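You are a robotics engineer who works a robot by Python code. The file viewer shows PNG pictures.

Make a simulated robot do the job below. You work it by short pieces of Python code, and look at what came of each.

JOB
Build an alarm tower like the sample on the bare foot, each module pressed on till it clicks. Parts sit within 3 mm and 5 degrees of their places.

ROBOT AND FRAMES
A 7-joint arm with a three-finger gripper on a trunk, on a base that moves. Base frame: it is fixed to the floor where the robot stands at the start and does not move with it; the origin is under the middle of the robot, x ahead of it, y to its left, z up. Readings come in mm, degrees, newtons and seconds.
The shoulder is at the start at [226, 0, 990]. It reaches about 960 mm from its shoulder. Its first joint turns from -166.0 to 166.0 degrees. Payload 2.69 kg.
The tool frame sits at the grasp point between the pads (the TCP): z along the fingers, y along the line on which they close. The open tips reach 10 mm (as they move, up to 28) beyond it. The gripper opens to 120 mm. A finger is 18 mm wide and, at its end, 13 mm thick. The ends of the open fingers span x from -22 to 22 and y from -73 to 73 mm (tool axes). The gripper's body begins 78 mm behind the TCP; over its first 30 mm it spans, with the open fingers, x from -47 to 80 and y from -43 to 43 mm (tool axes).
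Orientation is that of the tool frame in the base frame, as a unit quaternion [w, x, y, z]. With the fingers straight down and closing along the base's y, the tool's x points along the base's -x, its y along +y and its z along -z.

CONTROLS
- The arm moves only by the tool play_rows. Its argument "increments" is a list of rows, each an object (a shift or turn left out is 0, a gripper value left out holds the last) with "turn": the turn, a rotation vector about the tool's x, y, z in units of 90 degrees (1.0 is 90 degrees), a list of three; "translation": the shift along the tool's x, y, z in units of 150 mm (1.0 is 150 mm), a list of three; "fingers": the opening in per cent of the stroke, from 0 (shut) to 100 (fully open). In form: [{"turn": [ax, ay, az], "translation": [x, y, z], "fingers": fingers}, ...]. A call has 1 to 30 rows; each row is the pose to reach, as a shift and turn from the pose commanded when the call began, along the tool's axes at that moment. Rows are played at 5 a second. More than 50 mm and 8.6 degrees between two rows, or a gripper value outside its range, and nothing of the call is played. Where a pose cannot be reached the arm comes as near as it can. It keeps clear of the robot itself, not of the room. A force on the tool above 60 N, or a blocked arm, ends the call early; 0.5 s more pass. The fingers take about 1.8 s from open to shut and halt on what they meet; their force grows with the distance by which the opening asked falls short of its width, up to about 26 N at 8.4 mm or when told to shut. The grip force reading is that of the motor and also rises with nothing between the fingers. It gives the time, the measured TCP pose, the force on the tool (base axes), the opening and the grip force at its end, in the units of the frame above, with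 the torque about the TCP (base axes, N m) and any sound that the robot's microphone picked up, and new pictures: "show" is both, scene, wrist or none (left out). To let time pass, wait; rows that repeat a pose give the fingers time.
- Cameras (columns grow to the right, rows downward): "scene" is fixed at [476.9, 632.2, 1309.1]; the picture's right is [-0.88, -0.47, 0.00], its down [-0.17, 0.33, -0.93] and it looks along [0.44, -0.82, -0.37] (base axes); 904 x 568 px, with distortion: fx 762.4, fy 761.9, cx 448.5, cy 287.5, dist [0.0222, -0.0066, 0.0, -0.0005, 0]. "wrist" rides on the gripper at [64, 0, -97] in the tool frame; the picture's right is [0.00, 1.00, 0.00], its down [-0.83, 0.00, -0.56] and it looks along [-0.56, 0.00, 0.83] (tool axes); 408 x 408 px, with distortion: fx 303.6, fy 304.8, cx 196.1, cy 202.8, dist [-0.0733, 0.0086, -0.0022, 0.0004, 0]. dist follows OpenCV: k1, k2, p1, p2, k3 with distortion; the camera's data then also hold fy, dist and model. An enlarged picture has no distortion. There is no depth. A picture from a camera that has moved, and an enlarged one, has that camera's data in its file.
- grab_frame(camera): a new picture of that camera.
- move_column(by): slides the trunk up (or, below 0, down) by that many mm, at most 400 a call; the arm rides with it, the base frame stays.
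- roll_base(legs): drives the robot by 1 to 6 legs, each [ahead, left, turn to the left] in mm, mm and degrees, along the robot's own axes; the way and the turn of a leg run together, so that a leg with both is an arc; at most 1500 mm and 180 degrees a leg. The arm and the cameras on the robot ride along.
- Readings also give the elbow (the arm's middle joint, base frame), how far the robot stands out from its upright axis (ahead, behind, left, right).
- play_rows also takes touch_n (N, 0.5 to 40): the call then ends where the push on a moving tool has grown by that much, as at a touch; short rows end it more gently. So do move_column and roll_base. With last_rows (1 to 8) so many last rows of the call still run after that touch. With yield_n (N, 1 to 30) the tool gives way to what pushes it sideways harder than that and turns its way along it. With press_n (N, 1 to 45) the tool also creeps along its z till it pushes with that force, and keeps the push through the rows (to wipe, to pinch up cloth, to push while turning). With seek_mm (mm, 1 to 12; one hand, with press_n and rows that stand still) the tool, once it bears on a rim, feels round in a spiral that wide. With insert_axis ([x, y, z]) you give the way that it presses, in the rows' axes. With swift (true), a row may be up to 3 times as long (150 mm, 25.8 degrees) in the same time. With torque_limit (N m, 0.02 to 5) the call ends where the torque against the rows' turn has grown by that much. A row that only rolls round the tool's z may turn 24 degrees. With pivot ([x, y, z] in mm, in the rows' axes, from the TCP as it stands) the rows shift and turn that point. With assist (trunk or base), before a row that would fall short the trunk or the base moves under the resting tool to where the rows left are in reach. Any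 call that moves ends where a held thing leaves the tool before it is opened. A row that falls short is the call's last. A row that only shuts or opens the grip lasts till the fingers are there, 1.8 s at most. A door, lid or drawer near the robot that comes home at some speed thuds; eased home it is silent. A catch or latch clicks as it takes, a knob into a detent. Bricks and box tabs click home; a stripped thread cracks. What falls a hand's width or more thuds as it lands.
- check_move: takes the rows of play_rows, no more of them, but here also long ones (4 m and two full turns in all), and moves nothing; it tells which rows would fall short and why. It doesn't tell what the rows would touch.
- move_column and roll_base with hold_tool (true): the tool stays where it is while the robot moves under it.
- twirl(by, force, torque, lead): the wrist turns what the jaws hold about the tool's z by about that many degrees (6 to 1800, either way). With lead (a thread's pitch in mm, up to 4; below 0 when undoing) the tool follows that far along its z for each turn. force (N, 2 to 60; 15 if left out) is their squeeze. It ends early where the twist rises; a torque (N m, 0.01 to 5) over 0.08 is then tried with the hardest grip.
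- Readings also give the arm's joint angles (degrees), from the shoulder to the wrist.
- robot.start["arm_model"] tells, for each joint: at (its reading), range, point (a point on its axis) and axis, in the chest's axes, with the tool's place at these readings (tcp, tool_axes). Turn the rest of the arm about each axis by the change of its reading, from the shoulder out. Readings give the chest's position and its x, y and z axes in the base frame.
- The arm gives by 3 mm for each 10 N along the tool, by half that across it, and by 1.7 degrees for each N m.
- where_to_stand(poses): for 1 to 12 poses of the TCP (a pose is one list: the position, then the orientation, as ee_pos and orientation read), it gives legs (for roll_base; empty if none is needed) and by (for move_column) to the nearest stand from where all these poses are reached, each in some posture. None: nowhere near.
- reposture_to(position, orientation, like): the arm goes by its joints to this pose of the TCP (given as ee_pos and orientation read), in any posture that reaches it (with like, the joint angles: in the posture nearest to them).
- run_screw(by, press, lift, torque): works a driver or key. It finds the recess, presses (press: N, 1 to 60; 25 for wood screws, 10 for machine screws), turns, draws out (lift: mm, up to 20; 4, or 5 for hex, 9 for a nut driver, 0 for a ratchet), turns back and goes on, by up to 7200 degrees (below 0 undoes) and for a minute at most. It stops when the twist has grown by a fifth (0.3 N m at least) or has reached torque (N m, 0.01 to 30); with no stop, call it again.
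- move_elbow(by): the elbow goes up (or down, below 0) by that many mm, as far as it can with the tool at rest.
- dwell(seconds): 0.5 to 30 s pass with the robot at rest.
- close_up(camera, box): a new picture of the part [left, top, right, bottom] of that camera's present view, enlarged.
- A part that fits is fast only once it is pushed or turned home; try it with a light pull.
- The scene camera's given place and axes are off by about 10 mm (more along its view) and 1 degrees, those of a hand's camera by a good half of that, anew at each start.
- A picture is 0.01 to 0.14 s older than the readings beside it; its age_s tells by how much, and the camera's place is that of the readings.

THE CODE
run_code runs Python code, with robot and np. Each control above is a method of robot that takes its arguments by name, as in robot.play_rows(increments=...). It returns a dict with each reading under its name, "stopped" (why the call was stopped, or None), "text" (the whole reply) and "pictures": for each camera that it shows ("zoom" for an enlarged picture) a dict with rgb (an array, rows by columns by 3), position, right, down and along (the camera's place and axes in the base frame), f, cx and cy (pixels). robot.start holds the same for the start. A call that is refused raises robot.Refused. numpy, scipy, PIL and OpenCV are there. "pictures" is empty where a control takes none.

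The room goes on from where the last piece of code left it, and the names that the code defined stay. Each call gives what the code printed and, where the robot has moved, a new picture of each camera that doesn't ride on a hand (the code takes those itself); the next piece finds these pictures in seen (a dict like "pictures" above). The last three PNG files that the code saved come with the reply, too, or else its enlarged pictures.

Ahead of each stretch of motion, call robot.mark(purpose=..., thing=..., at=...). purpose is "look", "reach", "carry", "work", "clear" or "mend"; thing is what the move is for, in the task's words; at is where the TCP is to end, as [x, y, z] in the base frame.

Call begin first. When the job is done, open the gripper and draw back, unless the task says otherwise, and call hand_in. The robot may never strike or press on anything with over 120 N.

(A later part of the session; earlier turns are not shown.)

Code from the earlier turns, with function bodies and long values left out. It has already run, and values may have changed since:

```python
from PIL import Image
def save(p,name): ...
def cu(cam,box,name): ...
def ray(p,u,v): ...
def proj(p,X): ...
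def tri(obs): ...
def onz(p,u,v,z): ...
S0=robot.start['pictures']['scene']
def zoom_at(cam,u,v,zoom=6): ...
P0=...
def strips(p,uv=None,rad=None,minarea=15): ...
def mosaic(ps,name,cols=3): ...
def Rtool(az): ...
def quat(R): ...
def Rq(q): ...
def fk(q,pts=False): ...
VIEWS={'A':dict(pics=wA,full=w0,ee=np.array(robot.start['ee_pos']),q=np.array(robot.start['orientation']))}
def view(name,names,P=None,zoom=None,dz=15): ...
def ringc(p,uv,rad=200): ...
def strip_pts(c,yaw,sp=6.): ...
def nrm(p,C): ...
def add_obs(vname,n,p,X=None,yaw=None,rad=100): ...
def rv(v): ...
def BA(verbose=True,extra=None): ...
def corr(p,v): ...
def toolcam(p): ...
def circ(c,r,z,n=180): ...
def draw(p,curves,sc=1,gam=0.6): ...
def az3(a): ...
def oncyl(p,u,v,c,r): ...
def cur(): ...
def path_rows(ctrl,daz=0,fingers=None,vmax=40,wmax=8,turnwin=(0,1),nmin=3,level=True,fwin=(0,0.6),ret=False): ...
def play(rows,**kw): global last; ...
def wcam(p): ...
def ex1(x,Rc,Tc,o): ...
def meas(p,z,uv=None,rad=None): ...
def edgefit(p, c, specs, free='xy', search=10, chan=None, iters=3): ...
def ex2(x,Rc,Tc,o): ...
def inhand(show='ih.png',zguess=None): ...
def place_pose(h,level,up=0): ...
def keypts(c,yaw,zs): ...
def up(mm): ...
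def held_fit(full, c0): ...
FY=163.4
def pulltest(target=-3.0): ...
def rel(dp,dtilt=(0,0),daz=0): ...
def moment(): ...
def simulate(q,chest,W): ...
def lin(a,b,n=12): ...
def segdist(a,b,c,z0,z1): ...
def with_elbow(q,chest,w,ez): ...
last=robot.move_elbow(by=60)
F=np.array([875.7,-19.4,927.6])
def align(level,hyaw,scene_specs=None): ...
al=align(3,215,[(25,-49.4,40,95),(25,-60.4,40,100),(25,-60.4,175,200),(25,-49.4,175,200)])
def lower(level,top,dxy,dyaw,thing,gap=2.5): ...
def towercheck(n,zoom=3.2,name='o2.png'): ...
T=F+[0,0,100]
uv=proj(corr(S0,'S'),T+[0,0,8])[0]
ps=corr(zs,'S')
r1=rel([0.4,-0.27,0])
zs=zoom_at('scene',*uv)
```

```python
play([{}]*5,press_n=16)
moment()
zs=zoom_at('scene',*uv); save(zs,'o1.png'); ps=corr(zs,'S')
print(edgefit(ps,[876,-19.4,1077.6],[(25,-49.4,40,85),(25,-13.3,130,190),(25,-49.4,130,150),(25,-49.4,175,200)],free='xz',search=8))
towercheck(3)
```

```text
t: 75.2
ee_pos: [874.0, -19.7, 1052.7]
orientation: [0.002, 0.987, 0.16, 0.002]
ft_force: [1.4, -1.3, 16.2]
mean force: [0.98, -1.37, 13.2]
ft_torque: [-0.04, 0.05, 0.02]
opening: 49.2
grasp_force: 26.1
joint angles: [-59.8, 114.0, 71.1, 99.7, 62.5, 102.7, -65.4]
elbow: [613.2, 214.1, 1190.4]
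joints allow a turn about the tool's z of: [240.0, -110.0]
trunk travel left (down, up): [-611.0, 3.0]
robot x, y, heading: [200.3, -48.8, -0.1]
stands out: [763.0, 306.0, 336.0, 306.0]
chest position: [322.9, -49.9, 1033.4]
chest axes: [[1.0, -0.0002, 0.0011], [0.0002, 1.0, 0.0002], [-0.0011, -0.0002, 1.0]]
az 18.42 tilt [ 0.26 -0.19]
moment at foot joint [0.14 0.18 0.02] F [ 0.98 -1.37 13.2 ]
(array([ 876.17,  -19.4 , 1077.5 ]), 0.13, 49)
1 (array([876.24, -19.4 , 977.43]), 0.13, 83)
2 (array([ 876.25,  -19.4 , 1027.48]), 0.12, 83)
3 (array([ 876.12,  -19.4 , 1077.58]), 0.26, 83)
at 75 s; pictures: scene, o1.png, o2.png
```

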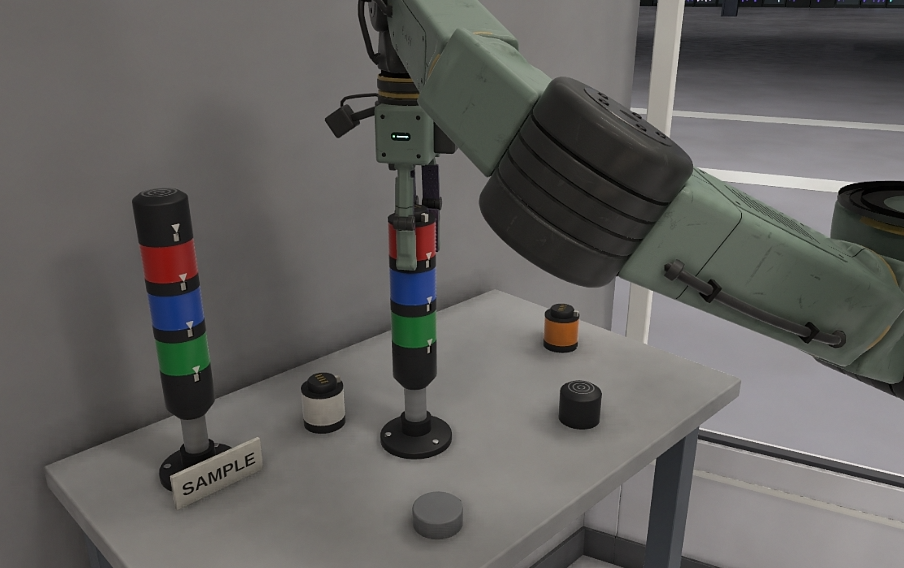

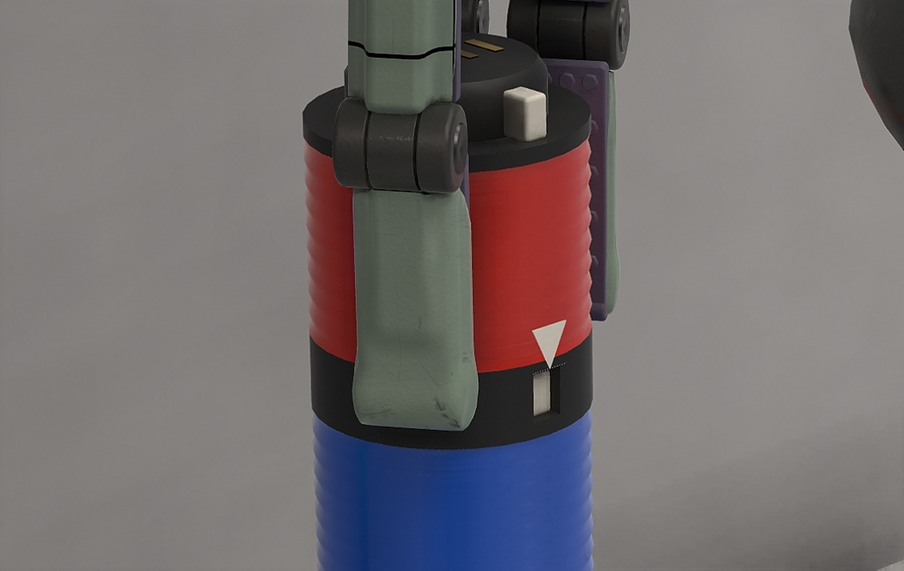

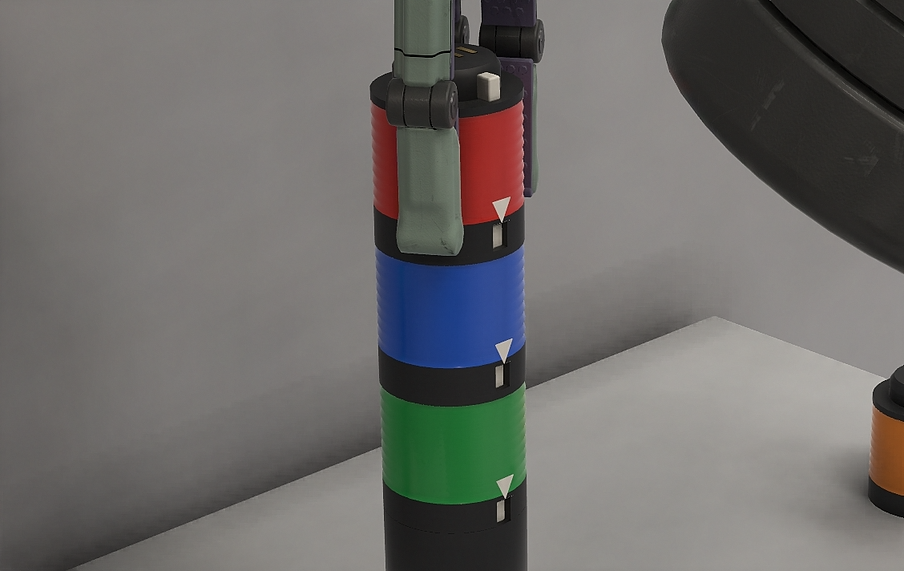

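```python
play([rel([0,-0.08,2.8]),rel([0,-0.14,4.6])]+[rel([0,-0.15,5.2])]*5)
M=moment()
```

```text
t: 76.6
ee_pos: [874.2, -19.8, 1052.7]
orientation: [0.001, 0.987, 0.16, 0.001]
ft_force: [-0.3, -0.5, 4.1]
mean force: [0.25, -0.11, 3.84]
ft_torque: [-0.01, 0.01, 0.02]
opening: 49.2
grasp_force: 25.5
joint angles: [-59.8, 114.1, 71.1, 99.7, 62.4, 102.8, -65.4]
elbow: [614.7, 212.0, 1188.2]
joints allow a turn about the tool's z of: [240.0, -110.0]
trunk travel left (down, up): [-611.0, 3.0]
robot x, y, heading: [200.3, -48.7, -0.1]
stands out: [763.0, 306.0, 336.0, 306.0]
chest position: [323.5, -49.7, 1033.2]
chest axes: [[1.0, 0.0, 0.0003], [0.0, 1.0, 0.0], [-0.0003, 0.0, 1.0]]
az 18.42 tilt [ 0.13 -0.09]
moment at foot joint [0.01 0.04 0.02] F [ 0.25 -0.11  3.84]
at 77 s; pictures: scene
```

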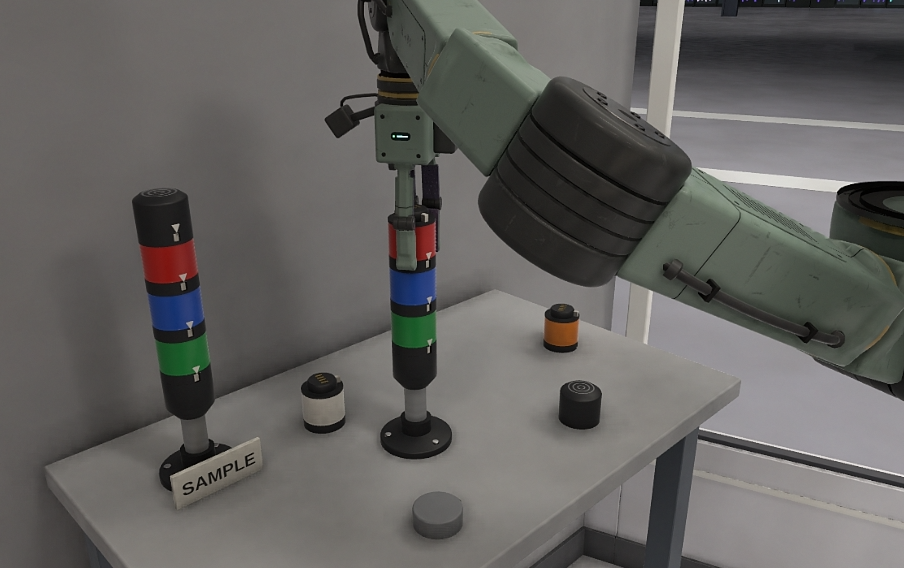

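```python
play([rel([-0.02,0,1.6])]+[rel([-0.05,0,3.1])]*5)
M=moment()
towercheck(3)
```

```text
t: 77.9
ee_pos: [874.3, -19.9, 1052.7]
orientation: [0.0, 0.987, 0.158, 0.001]
ft_force: [-0.1, 0.2, -2.0]
mean force: [-0.26, -0.2, -2.98]
ft_torque: [-0.01, -0.04, -0.01]
opening: 49.2
grasp_force: 25.7
joint angles: [-59.8, 114.2, 71.1, 99.6, 62.3, 102.8, -65.4]
elbow: [614.7, 212.0, 1188.2]
joints allow a turn about the tool's z of: [240.0, -110.0]
trunk travel left (down, up): [-611.0, 3.0]
robot x, y, heading: [200.3, -48.7, -0.1]
stands out: [763.0, 306.0, 336.0, 306.0]
chest position: [323.8, -49.7, 1033.5]
chest axes: [[1.0, 0.0, -0.0002], [0.0, 1.0, 0.0], [0.0002, 0.0, 1.0]]
az 18.19 tilt [0.11 0.02]
moment at foot joint [ 0.02 -0.07 -0.01] F [-0.26 -0.2  -2.98]
1 (array([876.28, -19.4 , 977.47]), 0.13, 83)
2 (array([ 876.36,  -19.4 , 1027.57]), 0.13, 83)
3 (array([ 876.45,  -19.4 , 1077.63]), 0.22, 83)
at 78 s; pictures: scene, o2.png
```

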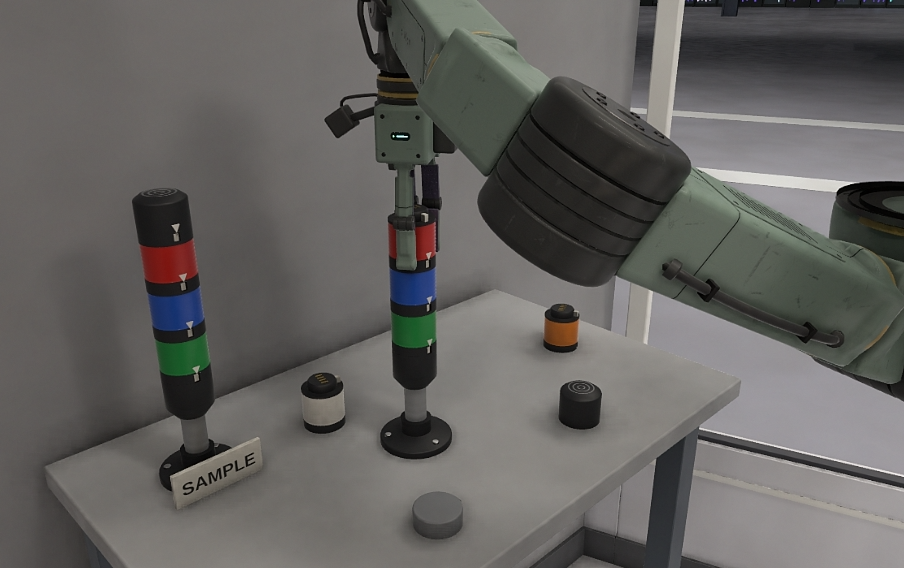

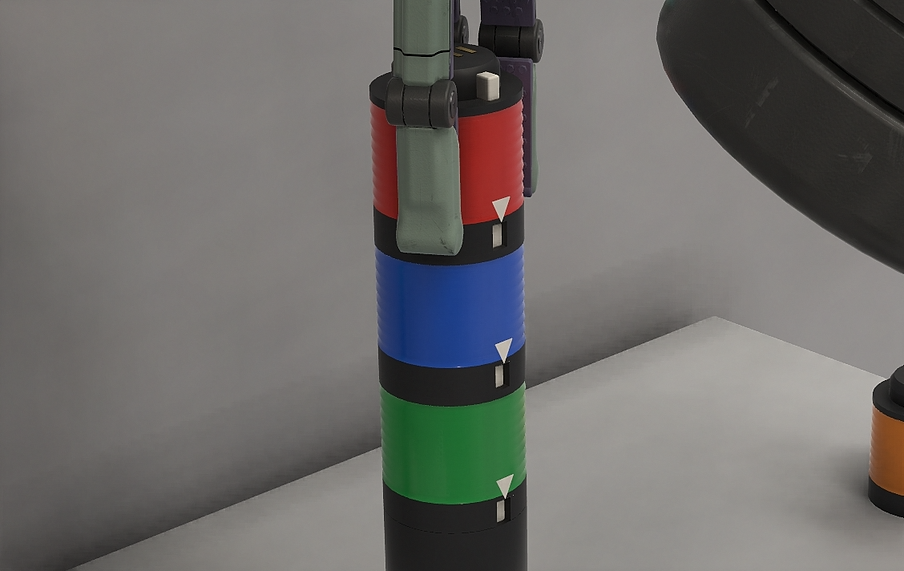

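```python
t,R,a=cur()
robot.mark(purpose='clear',thing='red module',at=[float(v) for v in t])
r1=rel([0,0,-1.5])
play([r1,dict(r1,fingers=66)])
Bz=np.array(P0['buzz'])
zb=zoom_at('scene',580,403); pb=corr(zb,'S'); rr=ringc(pb,proj(pb,Bz)[0]); print('buzzer now',onz(pb,*rr[0][1],Bz[2]),Bz)
t,R,a=cur()
rows,W=path_rows([[t[0]-8,t[1]-3,1135],[Bz[0],Bz[1],1100],[Bz[0],Bz[1],880]],daz=290-360-a,vmax=36,wmax=8.3,turnwin=(0.14,0.95),ret=True)
for (qq,P),ww in zip(simulate(last['joint angles'],np.array(last['chest position']),W),W):
    print(ww,'j2 %.0f j4 %.0f j7 %.0f'%(qq[1],qq[3],qq[6]),'arm clear',round(segdist(P[3],P[5],F,800,1078)),'tower top in tool',Rtool(ww[3]).T@(np.r_[t[:2],1078]-ww[:3]))
print(robot.check_move(increments=rows)['text'])
```

```text
t: 78.8
ee_pos: [874.3, -19.9, 1052.9]
orientation: [0.0, 0.987, 0.158, 0.001]
ft_force: [0.4, 0.6, 0.0]
ft_torque: [0.02, 0.0, -0.03]
opening: 79.1
grasp_force: 0.2
joint angles: [-59.7, 114.2, 71.1, 99.6, 62.3, 102.8, -65.4]
elbow: [614.7, 212.0, 1188.2]
joints allow a turn about the tool's z of: [240.0, -110.0]
trunk travel left (down, up): [-611.0, 3.0]
robot x, y, heading: [200.3, -48.7, -0.1]
stands out: [763.0, 306.0, 336.0, 306.0]
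chest position: [323.7, -49.7, 1033.6]
chest axes: [[1.0, 0.0, 0.0], [0.0, 1.0, 0.0], [0.0, 0.0, 1.0]]
az 18.19 tilt [0.11 0.02]
buzzer now [ 723.47 -153.6   840.06] [ 723.45 -153.61  840.06]
[ 872.37  -20.93 1066.73   18.19] j2 115 j4 98 j7 -65 arm clear 208 tower top in tool [  2.15  -0.38 -11.27]
[ 864.09  -27.07 1092.61   18.19] j2 117 j4 97 j7 -66 arm clear 230 tower top in tool [11.94 -3.63 14.61]
[ 845.18  -43.05 1113.78   13.98] j2 119 j4 98 j7 -65 arm clear 248 tower top in tool [ 33.85 -15.43  35.78]
[ 822.56  -63.13 1120.43    5.91] j2 119 j4 101 j7 -62 arm clear 256 tower top in tool [ 55.92 -37.67  42.43]
[ 799.56  -83.98 1118.55   -2.17] j2 118 j4 105 j7 -59 arm clear 258 tower top in tool [ 72.26 -66.86  40.55]
[ 777.66 -104.01 1109.63  -10.24] j2 117 j4 109 j7 -57 arm clear 256 tower top in tool [ 80.15 -99.95  31.63]
[ 759.63 -120.51 1090.58  -18.31] j2 115 j4 114 j7 -54 arm clear 246 tower top in tool [  77.24 -131.54   12.58]
[ 746.65 -132.39 1064.98  -26.39] j2 112 j4 119 j7 -51 arm clear 230 tower top in tool [  64.36 -157.5   -13.02]
[ 737.74 -140.54 1036.3   -34.46] j2 109 j4 123 j7 -46 arm clear 212 tower top in tool [  44.33 -176.74  -41.7 ]
[ 731.72 -146.05 1006.25  -42.53] j2 106 j4 127 j7 -41 arm clear 194 tower top in tool [  19.78 -189.34  -71.75]
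[ 727.74 -149.7   975.58  -50.61] j2 102 j4 130 j7 -35 arm clear 176 tower top in tool [  -7.3  -195.64 -102.42]
[ 725.25 -151.97  944.62  -58.68] j2 99 j4 133 j7 -29 arm clear 161 tower top in tool [ -35.35 -195.99 -133.38]
[ 723.9  -153.2   913.52  -66.75] j2 96 j4 136 j7 -22 arm clear 150 tower top in tool [ -63.13 -190.8  -164.48]
[ 723.51 -153.57  891.67  -70.  ] j2 94 j4 137 j7 -19 arm clear 145 tower top in tool [ -74.03 -187.42 -186.33]
[ 723.45 -153.61  880.    -70.  ] j2 93 j4 137 j7 -19 arm clear 143 tower top in tool [ -74.06 -187.48 -198.  ]
every row is in reach
at 79 s; pictures: scene, 260_zoom.png
```

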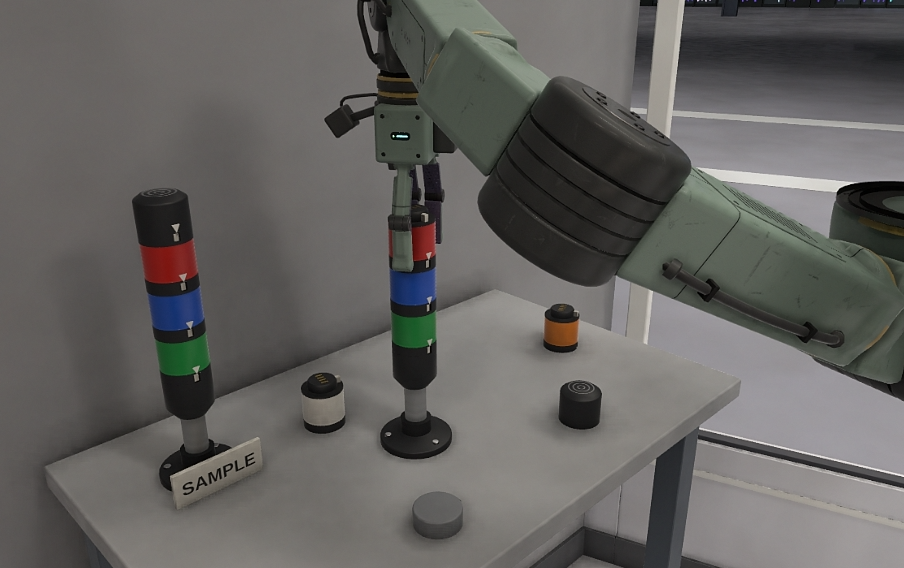

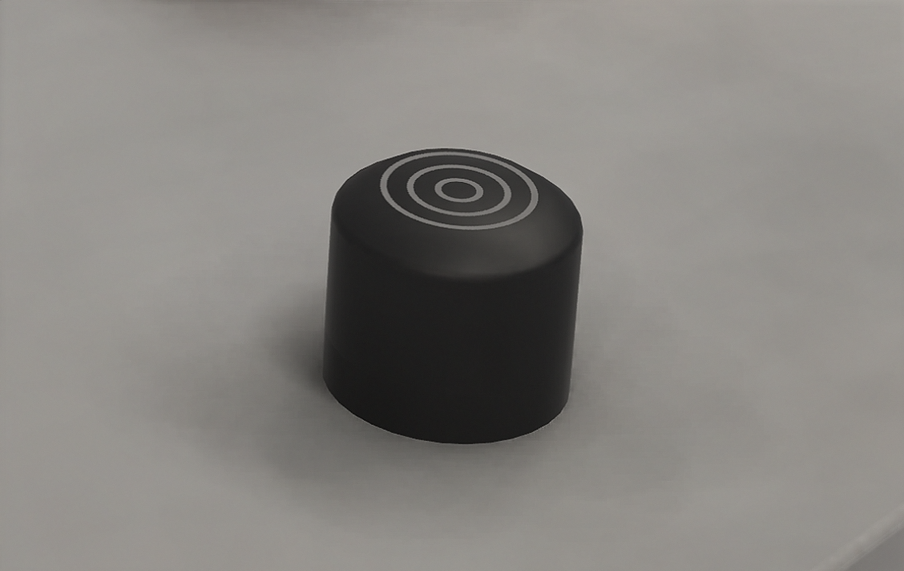

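```python
robot.mark(purpose='reach',thing='buzzer module',at=[float(Bz[0]),float(Bz[1]),829.])
play(rows)
view('I',['buzz'],dz=20)
pz=wcam(VIEWS['I']['pics']['buzz']); rr=ringc(pz,proj(pz,Bz)[0]); 
if rr: print(onz(pz,*rr[0][1],Bz[2]))
Image.fromarray(draw(pz,[circ(Bz,25,796.4,72)],2,0.6)).save('o1.png')
```

```text
t: 82.1
ee_pos: [722.9, -154.4, 879.5]
orientation: [-0.002, 0.818, -0.575, -0.001]
ft_force: [0.1, 0.0, 0.1]
ft_torque: [0.0, -0.01, -0.01]
opening: 79.1
grasp_force: 0.0
joint angles: [-50.5, 97.1, 77.2, 137.3, 75.7, 93.5, -18.0]
elbow: [674.5, 200.9, 1086.2]
joints allow a turn about the tool's z of: [190.0, -160.0]
trunk travel left (down, up): [-611.0, 3.0]
robot x, y, heading: [200.3, -48.7, -0.1]
stands out: [585.0, 306.0, 317.0, 306.0]
chest position: [323.7, -49.7, 1032.9]
chest axes: [[1.0, -0.0001, -0.0001], [0.0001, 1.0, 0.0], [0.0001, 0.0, 1.0]]
az 289.79 tilt [0.04 0.25]
I ['buzz'] [ 745.2 -213.6  976.5] [-0.9377, -0.3475, 0.0022] [-0.1953, 0.5217, -0.8305]
[ 722.72 -153.47  840.06]
at 82 s; pictures: scene, v_I.png, o1.png
```

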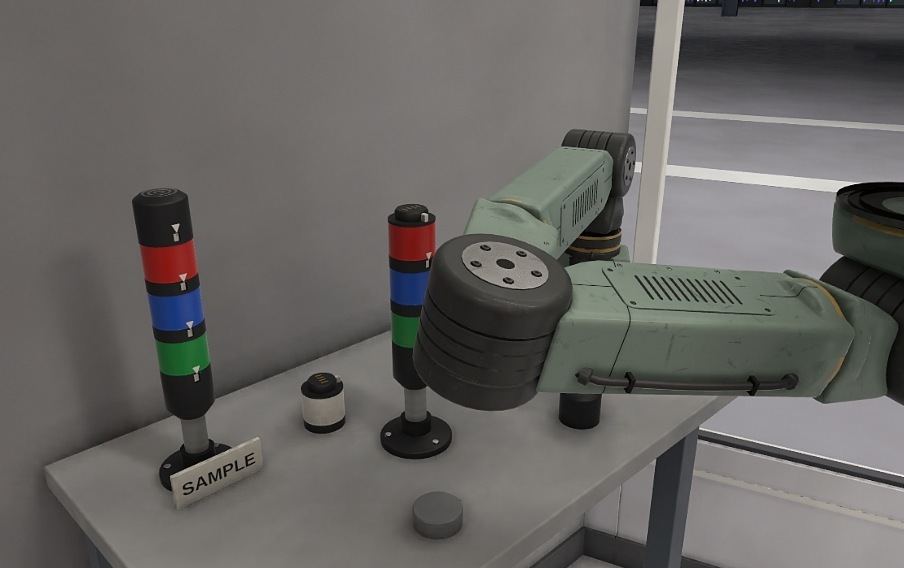

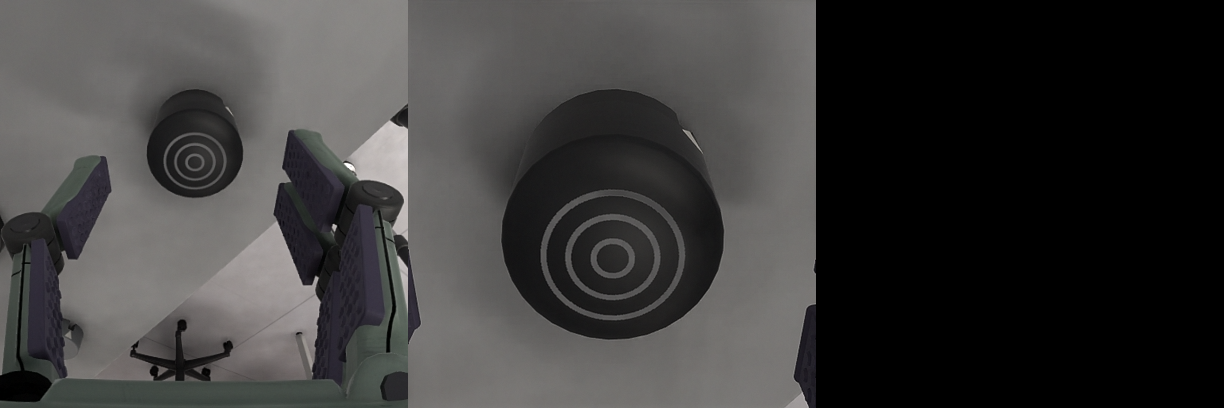

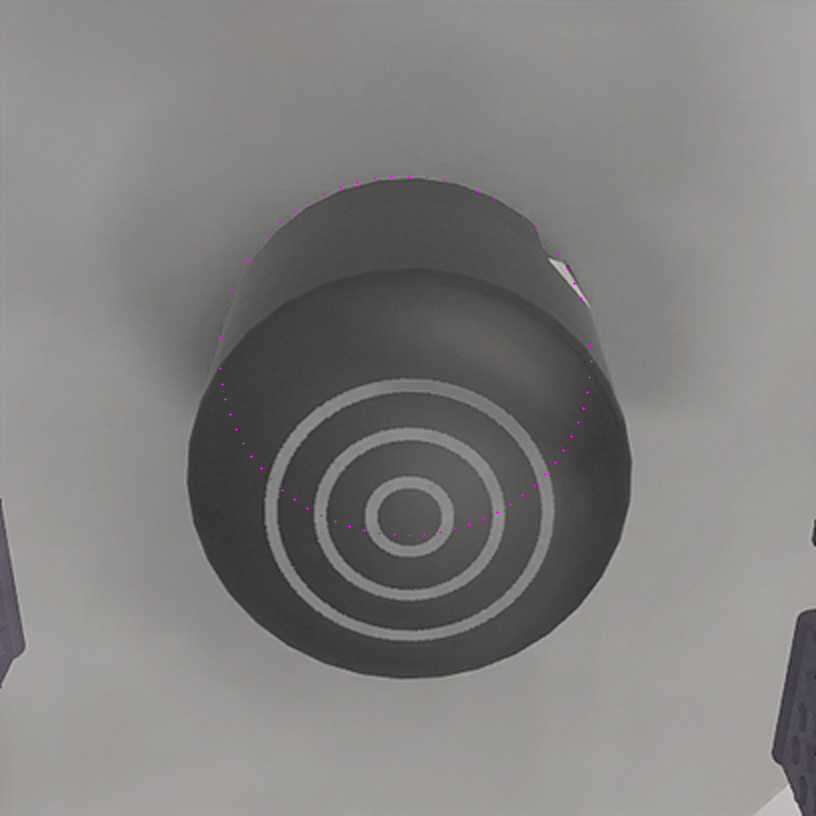

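```python
c=onz(pz,*rr[0][1],Bz[2]); print(oncyl(pz,565/2,262/2,c,25.3))
tgt=[c[0],c[1],833.0]
rows,W=path_rows([[c[0],c[1],860],tgt],daz=-27,vmax=16,turnwin=(0,0.9),ret=True); print(W)
play(rows)
def inhand_b(zg,name='ih.png'):
    full=robot.grab_frame(camera='wrist')['pictures']['wrist']
    p=toolcam(zoom_at('wrist',*proj(toolcam(full),[5,0,8])[0],2.4))
    rr=ringc(p,proj(p,[0,0,zg])[0])
    c=onz(p,*rr[0][1],zg) if rr else np.array([0,0,zg])
    e=edgefit(p,c,[(25,43.7,-45,10),(25,43.7,35,48)],search=8)
    print('ring',c,'bottom edge',e)
    mosaic([full,draw(p,[circ(e[0],25,zg+43.7,72)],1,0.7)],name,2)
    return c,e[0],full,p
ib=inhand_b(cur()[0][2]-Bz[2])
if np.abs(ib[1][:2]).max()<2.5:
    play([dict(fingers=0)])
    ib=inhand_b(cur()[0][2]-Bz[2])
    pa=toolcam(zoom_at('wrist',*proj(toolcam(ib[2]),[23,9,25])[0],6)); Image.fromarray(draw(pa,[],2,0.6)).save('o1.png')
```

```text
(np.float64(-120.78514096169067), np.float64(800.527812463678))
[[ 722.86 -154.21  875.18  287.  ]
 [ 722.81 -153.91  866.52  281.41]
 [ 722.76 -153.66  855.7   274.43]
 [ 722.73 -153.52  844.88  267.45]
 [ 722.72 -153.48  837.65  262.8 ]
 [ 722.72 -153.47  833.    262.79]]
t: 83.8
ee_pos: [723.1, -151.9, 832.2]
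orientation: [-0.001, -0.66, 0.751, 0.0]
ft_force: [0.6, -0.8, -0.7]
ft_torque: [0.01, -0.06, -0.01]
opening: 79.1
grasp_force: 0.0
joint angles: [-50.7, 92.0, 84.0, 138.9, 84.1, 92.3, 8.9]
elbow: [678.4, 206.8, 1049.3]
joints allow a turn about the tool's z of: [160.0, -180.0]
trunk travel left (down, up): [-611.0, 3.0]
robot x, y, heading: [200.3, -48.7, -0.1]
stands out: [587.0, 306.0, 320.0, 306.0]
chest position: [323.5, -49.7, 1033.0]
chest axes: [[1.0, 0.0, 0.0], [0.0, 1.0, 0.0], [0.0, 0.0, 1.0]]
az 262.62 tilt [-0.09 -0.08]
ring [ 0.27  0.19 -7.86] bottom edge (array([ 0.31,  0.23, -7.86]), 0.14, 22)
t: 85.1
ee_pos: [723.2, -151.9, 832.2]
orientation: [-0.001, -0.66, 0.751, 0.0]
ft_force: [0.5, -0.4, 0.4]
mean force: [0.22, 0.06, 0.0]
ft_torque: [0.0, -0.04, 0.02]
opening: 49.3
grasp_force: 25.8
joint angles: [-50.7, 92.0, 84.0, 138.9, 84.2, 92.3, 8.9]
elbow: [678.4, 206.8, 1049.3]
joints allow a turn about the tool's z of: [160.0, -180.0]
trunk travel left (down, up): [-611.0, 3.0]
robot x, y, heading: [200.3, -48.7, -0.1]
stands out: [573.0, 306.0, 320.0, 306.0]
chest position: [323.6, -49.7, 1033.0]
chest axes: [[1.0, 0.0, 0.0], [0.0, 1.0, 0.0], [0.0, 0.0, 1.0]]
az 262.62 tilt [-0.09 -0.08]
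ring [ 0.24  0.29 -7.86] bottom edge (array([ 0.32,  0.34, -7.86]), 0.13, 22)
at 85 s; pictures: scene, ih.png, o1.png
```

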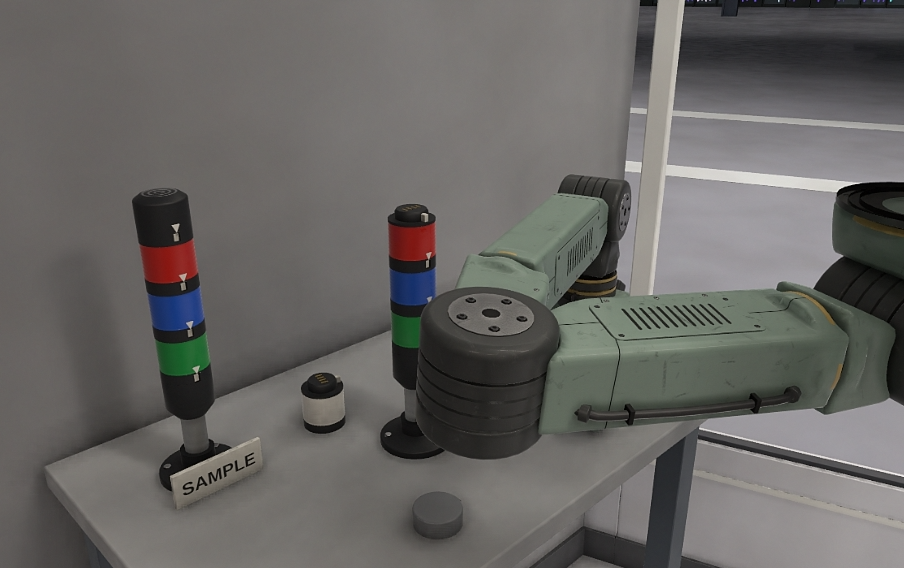

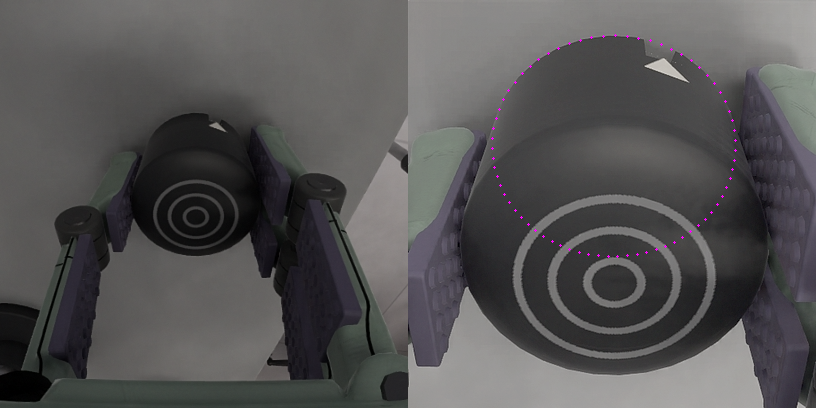

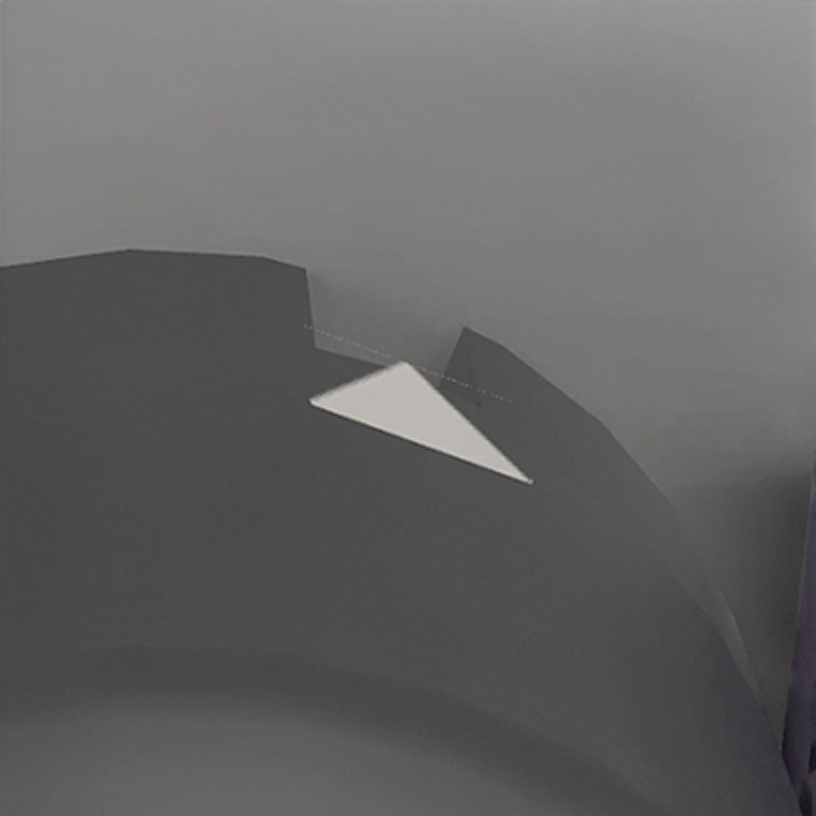

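```python
cb=ib[1]; zbot=cb[2]+43.7
A=onz(pa,305/2-.25,268/2-.25,zbot); B_=onz(pa,464/2-.25,326/2-.25,zbot)
m=(A+B_)/2-cb; print('slot width',np.linalg.norm(A-B_),'r',np.linalg.norm((A-cb)[:2]),np.linalg.norm((B_-cb)[:2]),'yaw',np.degrees(np.arctan2(m[1],m[0])),'chord',np.degrees(np.arctan2(*(B_-A)[[1,0]]))-90)
A2=onz(pa,309/2,402/2,zbot-17); B2=onz(pa,533/2,483/2,zbot-17); m2=(A2+B2)/2-cb; print('arrow',np.degrees(np.arctan2(*(B2-A2)[[1,0]]))-90,np.degrees(np.arctan2(m2[1],m2[0])),np.linalg.norm(m2[:2]))
byaw=np.degrees(np.arctan2(m[1],m[0]))
h=np.array([cb[0],cb[1],zbot-60.4,byaw])   # as if it were a 50 mm module
F=np.array([875.7,-19.4,927.6])
tp,taz=place_pose(h,4,27)
p0,_,a0=cur()
rows,W=path_rows([[p0[0],p0[1],1150],[tp[0],tp[1],1155],tp],daz=taz-a0,vmax=36,wmax=8.3,turnwin=(0.05,0.92),ret=True)
for ww in W: print(ww,'to tower',round(np.linalg.norm(ww[:2]-F[:2])),'bottom over top',round(ww[2]-zbot-1077.6))
print(robot.check_move(increments=rows)['text'])
```

```text
slot width 6.4507511151247785 r 24.907535275520736 24.96888133721898 yaw 20.00332169695193 chord 19.45382080420373
arrow 19.68191681344264 20.224727484822836 25.326867604397762
[ 723.24 -151.87  846.43  262.62] to tower 202 bottom over top -267
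[ 723.57 -151.58  874.89  258.89] to tower 202 bottom over top -239
[ 724.53 -150.75  910.44  252.  ] to tower 200 bottom over top -203
[ 726.21 -149.3   945.95  245.1 ] to tower 198 bottom over top -167
[ 728.82 -147.04  981.35  238.2 ] to tower 195 bottom over top -132
[ 732.63 -143.74 1016.57  231.3 ] to tower 190 bottom over top -97
[ 738.1  -139.01 1051.39  224.41] to tower 182 bottom over top -62
[ 746.02 -132.16 1085.37  217.51] to tower 172 bottom over top -28
[ 757.86 -121.92 1117.25  210.61] to tower 156 bottom over top 4
[ 776.24 -106.03 1142.88  203.71] to tower 132 bottom over top 29
[ 801.71  -84.   1152.56  196.81] to tower 98 bottom over top 39
[ 828.62  -60.73 1152.32  189.92] to tower 63 bottom over top 39
[ 855.35  -37.61 1148.58  183.4 ] to tower 27 bottom over top 35
[ 871.95  -23.25 1140.12  183.4 ] to tower 5 bottom over top 27
[ 876.04  -19.72 1130.04  183.4 ] to tower 0 bottom over top 17
every row is in reach
at 85 s; pictures: scene
```

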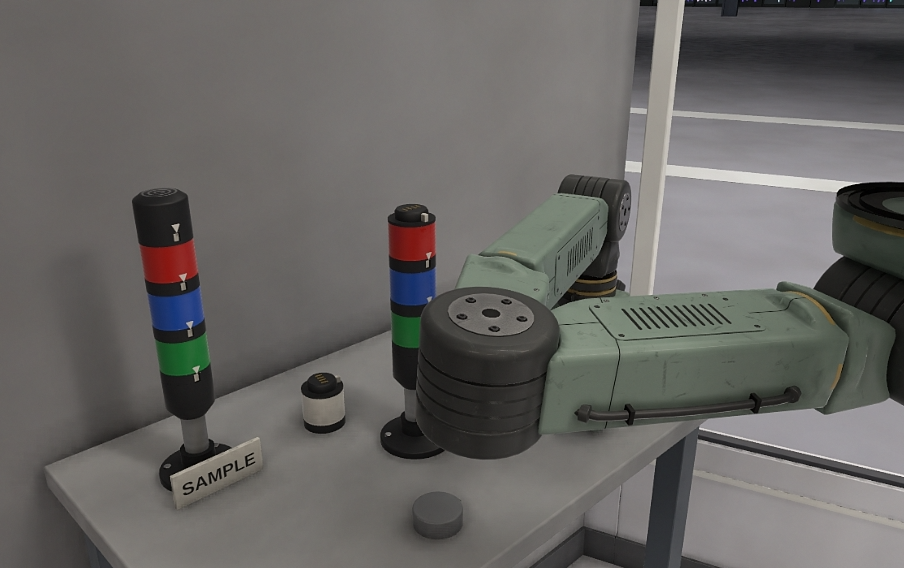

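```python
robot.mark(purpose='carry',thing='buzzer module',at=[float(v) for v in place_pose(h,4)[0]])
play(rows)
ib=inhand_b(cb[2])
t,R,a=cur(); T=F+[0,0,150]
uv=proj(toolcam(ib[2]),[22,0,55])[0]; pw=wcam(zoom_at('wrist',*uv,3.2))
ef=edgefit(pw,T,[(25,-13.3,a-60,a+60)],search=12); print('tower top by wrist',ef,ef[0]-T)
bot=t+R@(ib[1]+[0,0,43.7]); print('bottom',bot,'yaw',a-byaw,'correction',ef[0][:2]-bot[:2])
uv=proj(corr(S0,'S'),T+[0,0,8])[0]; ps=corr(zoom_at('scene',*uv),'S')
print('scene: tower',edgefit(ps,T,[(25,-13.3,45,195),(25,-49.4,45,145)],free='xz',search=8),'held',edgefit(ps,[bot[0],T[1],bot[2]],[(25,0,125,152),(25,0,174,205),(25,0,35,50)],free='xz',search=8))
meas(ps,T[2],proj(ps,T)[0],100)
Image.fromarray(draw(pw,[circ(ef[0],25,T[2]-13.3),keypts(ef[0],a-byaw,T[2]-10.3)],2)).save('o2.png')
Image.fromarray(draw(ps,[circ(T+[.4,0,0],25,T[2]-10.3,90),circ(T+[.4,0,0],25,bot[2],90),T+[.4,0,0]+25*az3(FY)+np.outer(np.arange(0,45,2),[0,0,1])],1)).save('o1.png')
```

```text
t: 88.5
ee_pos: [875.0, -19.1, 1128.8]
orientation: [-0.001, -0.033, 0.999, 0.0]
ft_force: [0.5, -0.4, 0.3]
ft_torque: [-0.02, 0.0, -0.02]
opening: 49.3
grasp_force: 25.6
joint angles: [-55.0, 115.1, 63.1, 89.5, 62.3, 114.5, 129.5]
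elbow: [632.3, 196.2, 1199.8]
joints allow a turn about the tool's z of: [40.0, -300.0]
trunk travel left (down, up): [-611.0, 3.0]
robot x, y, heading: [200.3, -48.7, -0.1]
stands out: [730.0, 306.0, 312.0, 306.0]
chest position: [323.7, -48.7, 1034.2]
chest axes: [[1.0, 0.0, -0.0001], [0.0, 1.0, -0.0001], [0.0001, 0.0001, 1.0]]
az 183.78 tilt [-0.11 -0.  ]
ring [ 0.17  0.3  -7.86] bottom edge (array([ 0.26,  0.33, -7.86]), 0.15, 22)
tower top by wrist (array([ 875.97,  -20.3 , 1077.6 ]), 0.25, 40) [ 0.27 -0.9   0.  ]
bottom [ 874.65  -18.79 1092.96] yaw 163.78061292439563 correction [ 1.32 -1.51]
scene: tower (array([ 876.28,  -19.4 , 1077.63]), 0.11, 50) held (array([ 875.69,  -19.4 , 1093.83]), 0.18, 24)
[101, 95, 87, 98] [ 876.35  -19.51 1077.6 ] len 18.05 yaw 163.58 age 0.089
at 89 s; pictures: scene, ih.png, o2.png, o1.png
```

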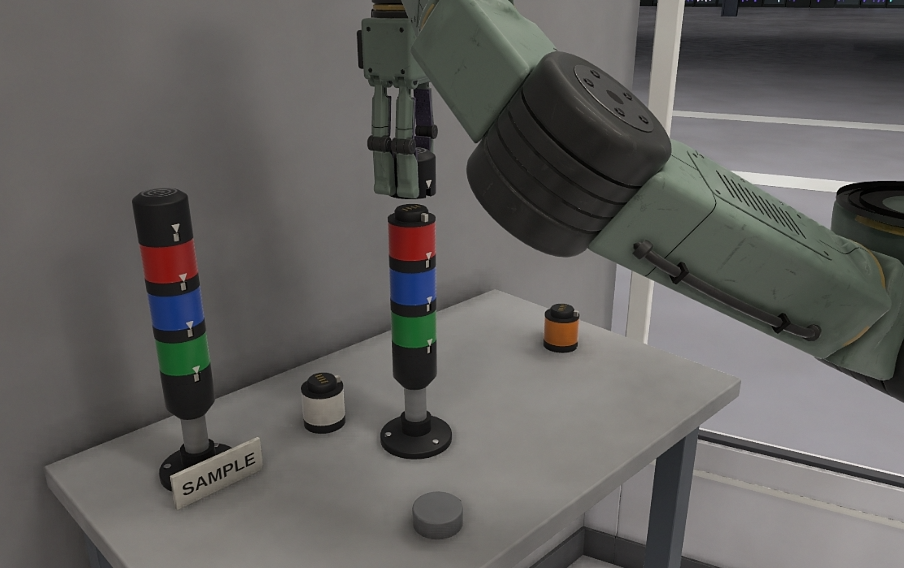

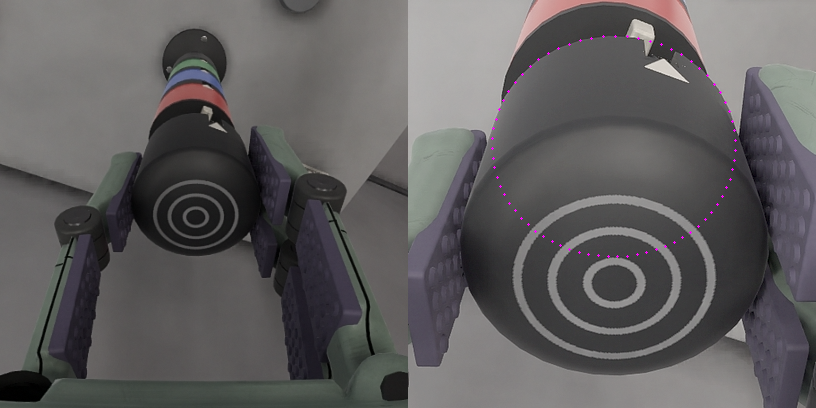

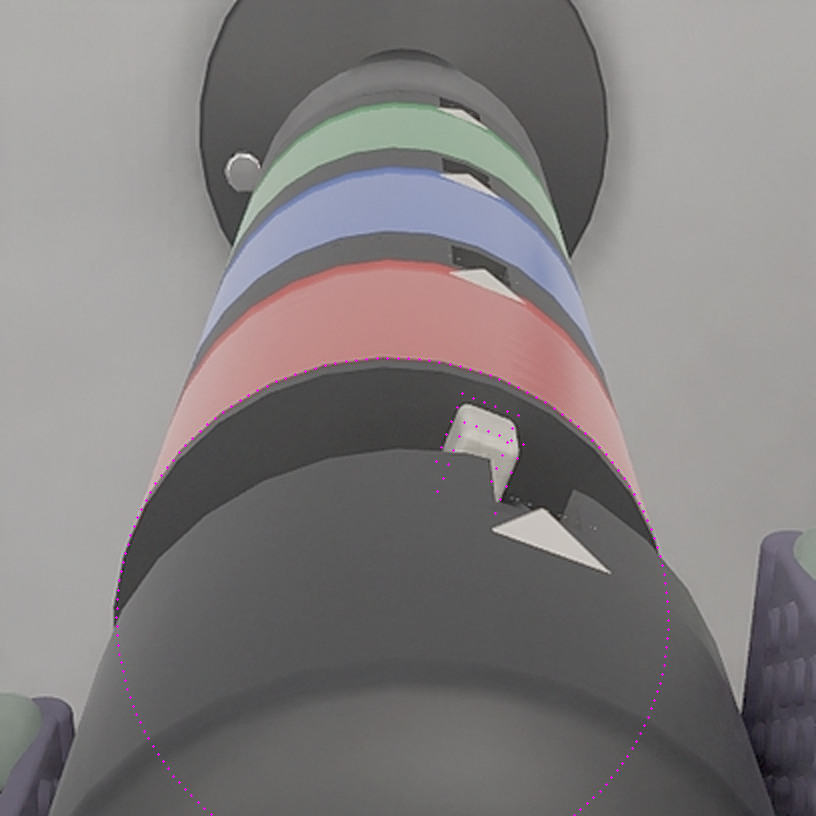

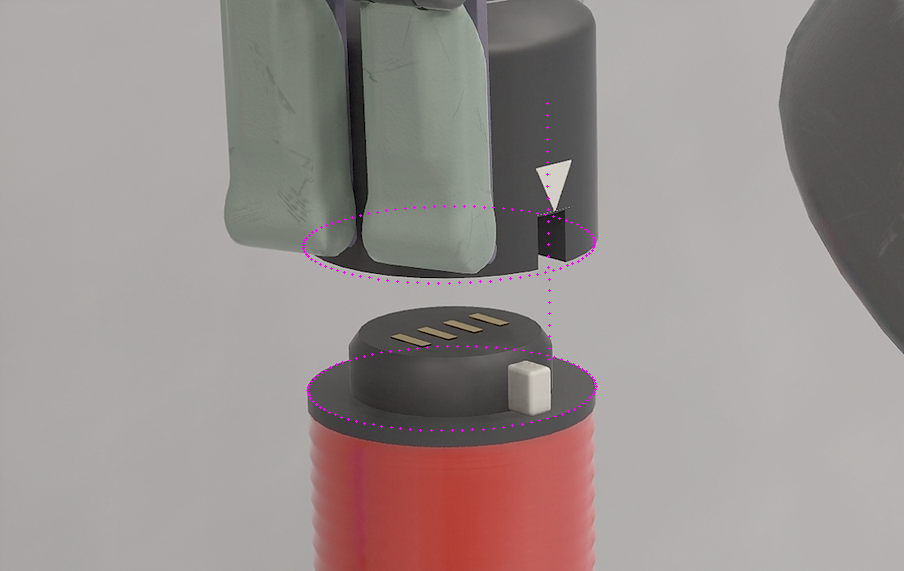

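```python
top=np.r_[bot[:2],1093.5+60.4]
zfin=lower(4,top,[1.3,-1.45],-0.3,'buzzer module')
moment()
def bz_state():
    ib=inhand_b(cb[2]); t,R,a=cur()
    uvw=proj(toolcam(ib[2]),[22,0,50])[0]; pw=wcam(zoom_at('wrist',*uvw,3.2))
    ef=edgefit(pw,T,[(25,-13.3,a-45,a+55)],search=8)
    bot=t+R@(ib[0]+[0,0,43.7]); print('tower',ef,'bottom',bot,'correction',ef[0][:2]-bot[:2])
    zs=zoom_at('scene',*uv); ps=corr(zs,'S'); Image.fromarray(draw(ps,[],1,0.7)).save('o1.png')
    print('scene: tower',edgefit(ps,T,[(25,-13.3,45,195),(25,-49.4,45,145)],free='xz',search=8))
bz_state()
```

```text
zfin 1102.4999999999998
t: 90.5
ee_pos: [876.6, -20.2, 1106.0]
orientation: [-0.002, -0.029, 1.0, -0.001]
ft_force: [0.0, 0.1, -1.0]
ft_torque: [-0.01, 0.01, -0.01]
opening: 49.3
grasp_force: 25.4
joint angles: [-55.4, 113.0, 64.2, 92.4, 63.6, 112.6, 128.9]
elbow: [636.5, 199.4, 1190.2]
joints allow a turn about the tool's z of: [40.0, -300.0]
trunk travel left (down, up): [-611.0, 3.0]
robot x, y, heading: [200.3, -48.7, -0.1]
stands out: [732.0, 306.0, 318.0, 306.0]
chest position: [323.7, -48.7, 1034.2]
chest axes: [[1.0, 0.0, 0.0], [0.0, 1.0, 0.0], [0.0, 0.0, 1.0]]
az 183.32 tilt [-0.23 -0.12]
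moment at foot joint [-0.03  0.01 -0.01] F [ 0.   0.1 -1. ]
ring [ 0.17  0.3  -7.86] bottom edge (array([ 2.26,  0.82, -7.86]), 0.26, 22)
tower (array([ 875.85,  -19.61, 1077.6 ]), 0.25, 33) bottom [ 876.27  -19.98 1070.16] correction [-0.42  0.37]
scene: tower (array([ 876.3 ,  -19.4 , 1077.64]), 0.12, 50)
at 91 s; pictures: scene, ih.png, o1.png
```

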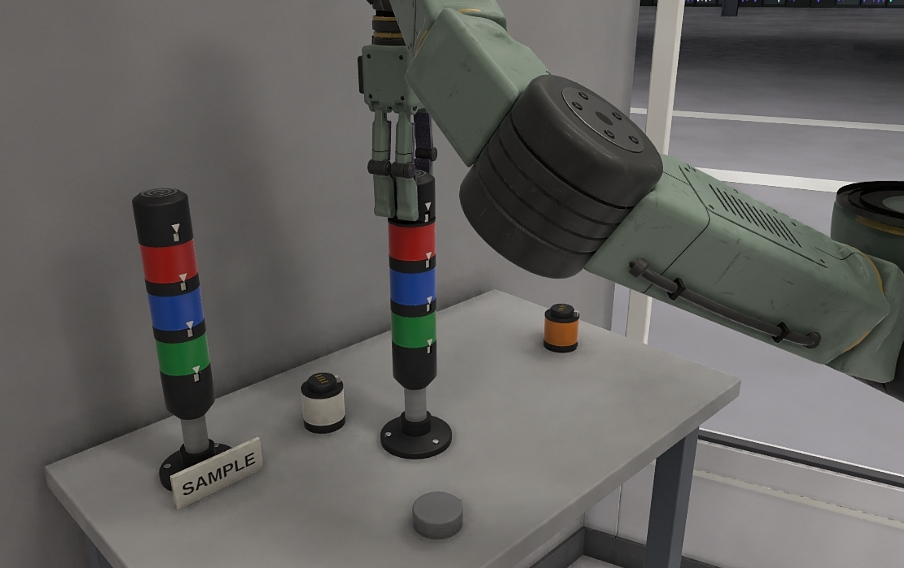

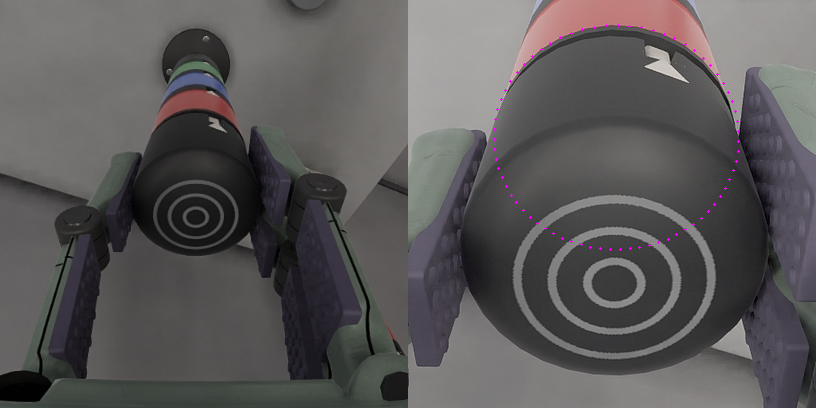

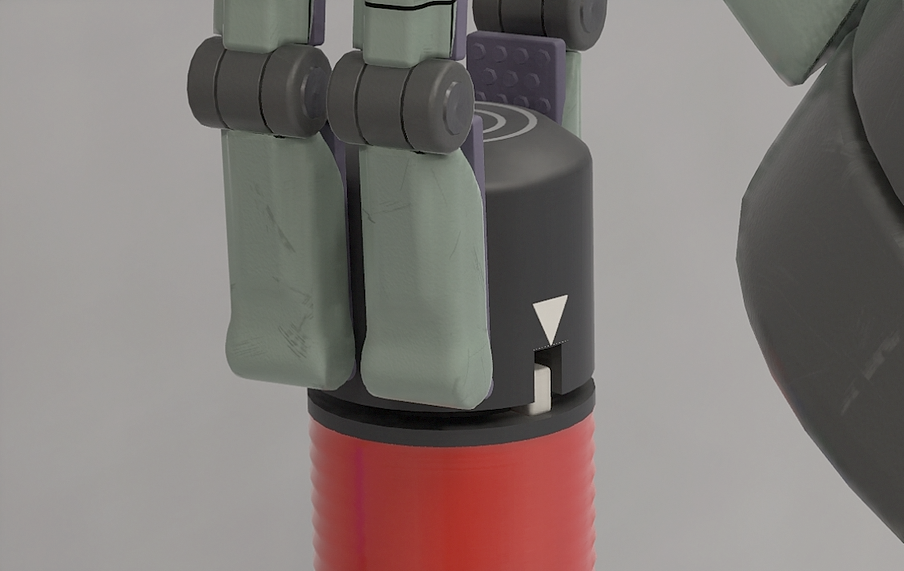

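```python
play([rel([0.03,0,0]),rel([0.07,0,0])]+[rel([0.1,0,0])]*6,press_n=14)
moment()
bz_state()
towercheck(4,2.8)
```

```text
t: 92.3
ee_pos: [876.4, -20.8, 1103.0]
orientation: [0.0, -0.03, 1.0, -0.001]
ft_force: [0.0, -0.2, 14.1]
mean force: [0.36, 0.18, 13.13]
ft_torque: [0.04, 0.04, 0.03]
opening: 49.3
grasp_force: 25.8
joint angles: [-55.5, 112.6, 64.4, 93.0, 63.9, 112.3, 128.8]
elbow: [636.1, 199.8, 1184.0]
joints allow a turn about the tool's z of: [40.0, -300.0]
trunk travel left (down, up): [-611.0, 3.0]
robot x, y, heading: [200.3, -48.7, -0.1]
stands out: [730.0, 306.0, 319.0, 306.0]
chest position: [323.0, -50.8, 1034.5]
chest axes: [[1.0, -0.0001, 0.0011], [0.0001, 1.0, 0.0001], [-0.0011, -0.0001, 1.0]]
heard: snap
az 183.44 tilt [ 0.   -0.11]
moment at foot joint [0.01 0.11 0.03] F [ 0.36  0.18 13.13]
ring [ 0.06  0.3  -7.86] bottom edge (array([ 1.14,  0.31, -7.86]), 0.37, 22)
tower (array([ 876.06,  -20.53, 1077.6 ]), 0.23, 33) bottom [ 876.32  -20.57 1067.16] correction [-0.25  0.04]
scene: tower (array([ 876.25,  -19.4 , 1077.37]), 0.12, 50)
1 (array([876.25, -19.4 , 977.19]), 0.13, 83)
2 (array([ 876.34,  -19.4 , 1027.28]), 0.13, 83)
3 (array([ 876.38,  -19.4 , 1077.36]), 0.12, 83)
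at 92 s; pictures: scene, ih.png, o1.png, o2.png
```

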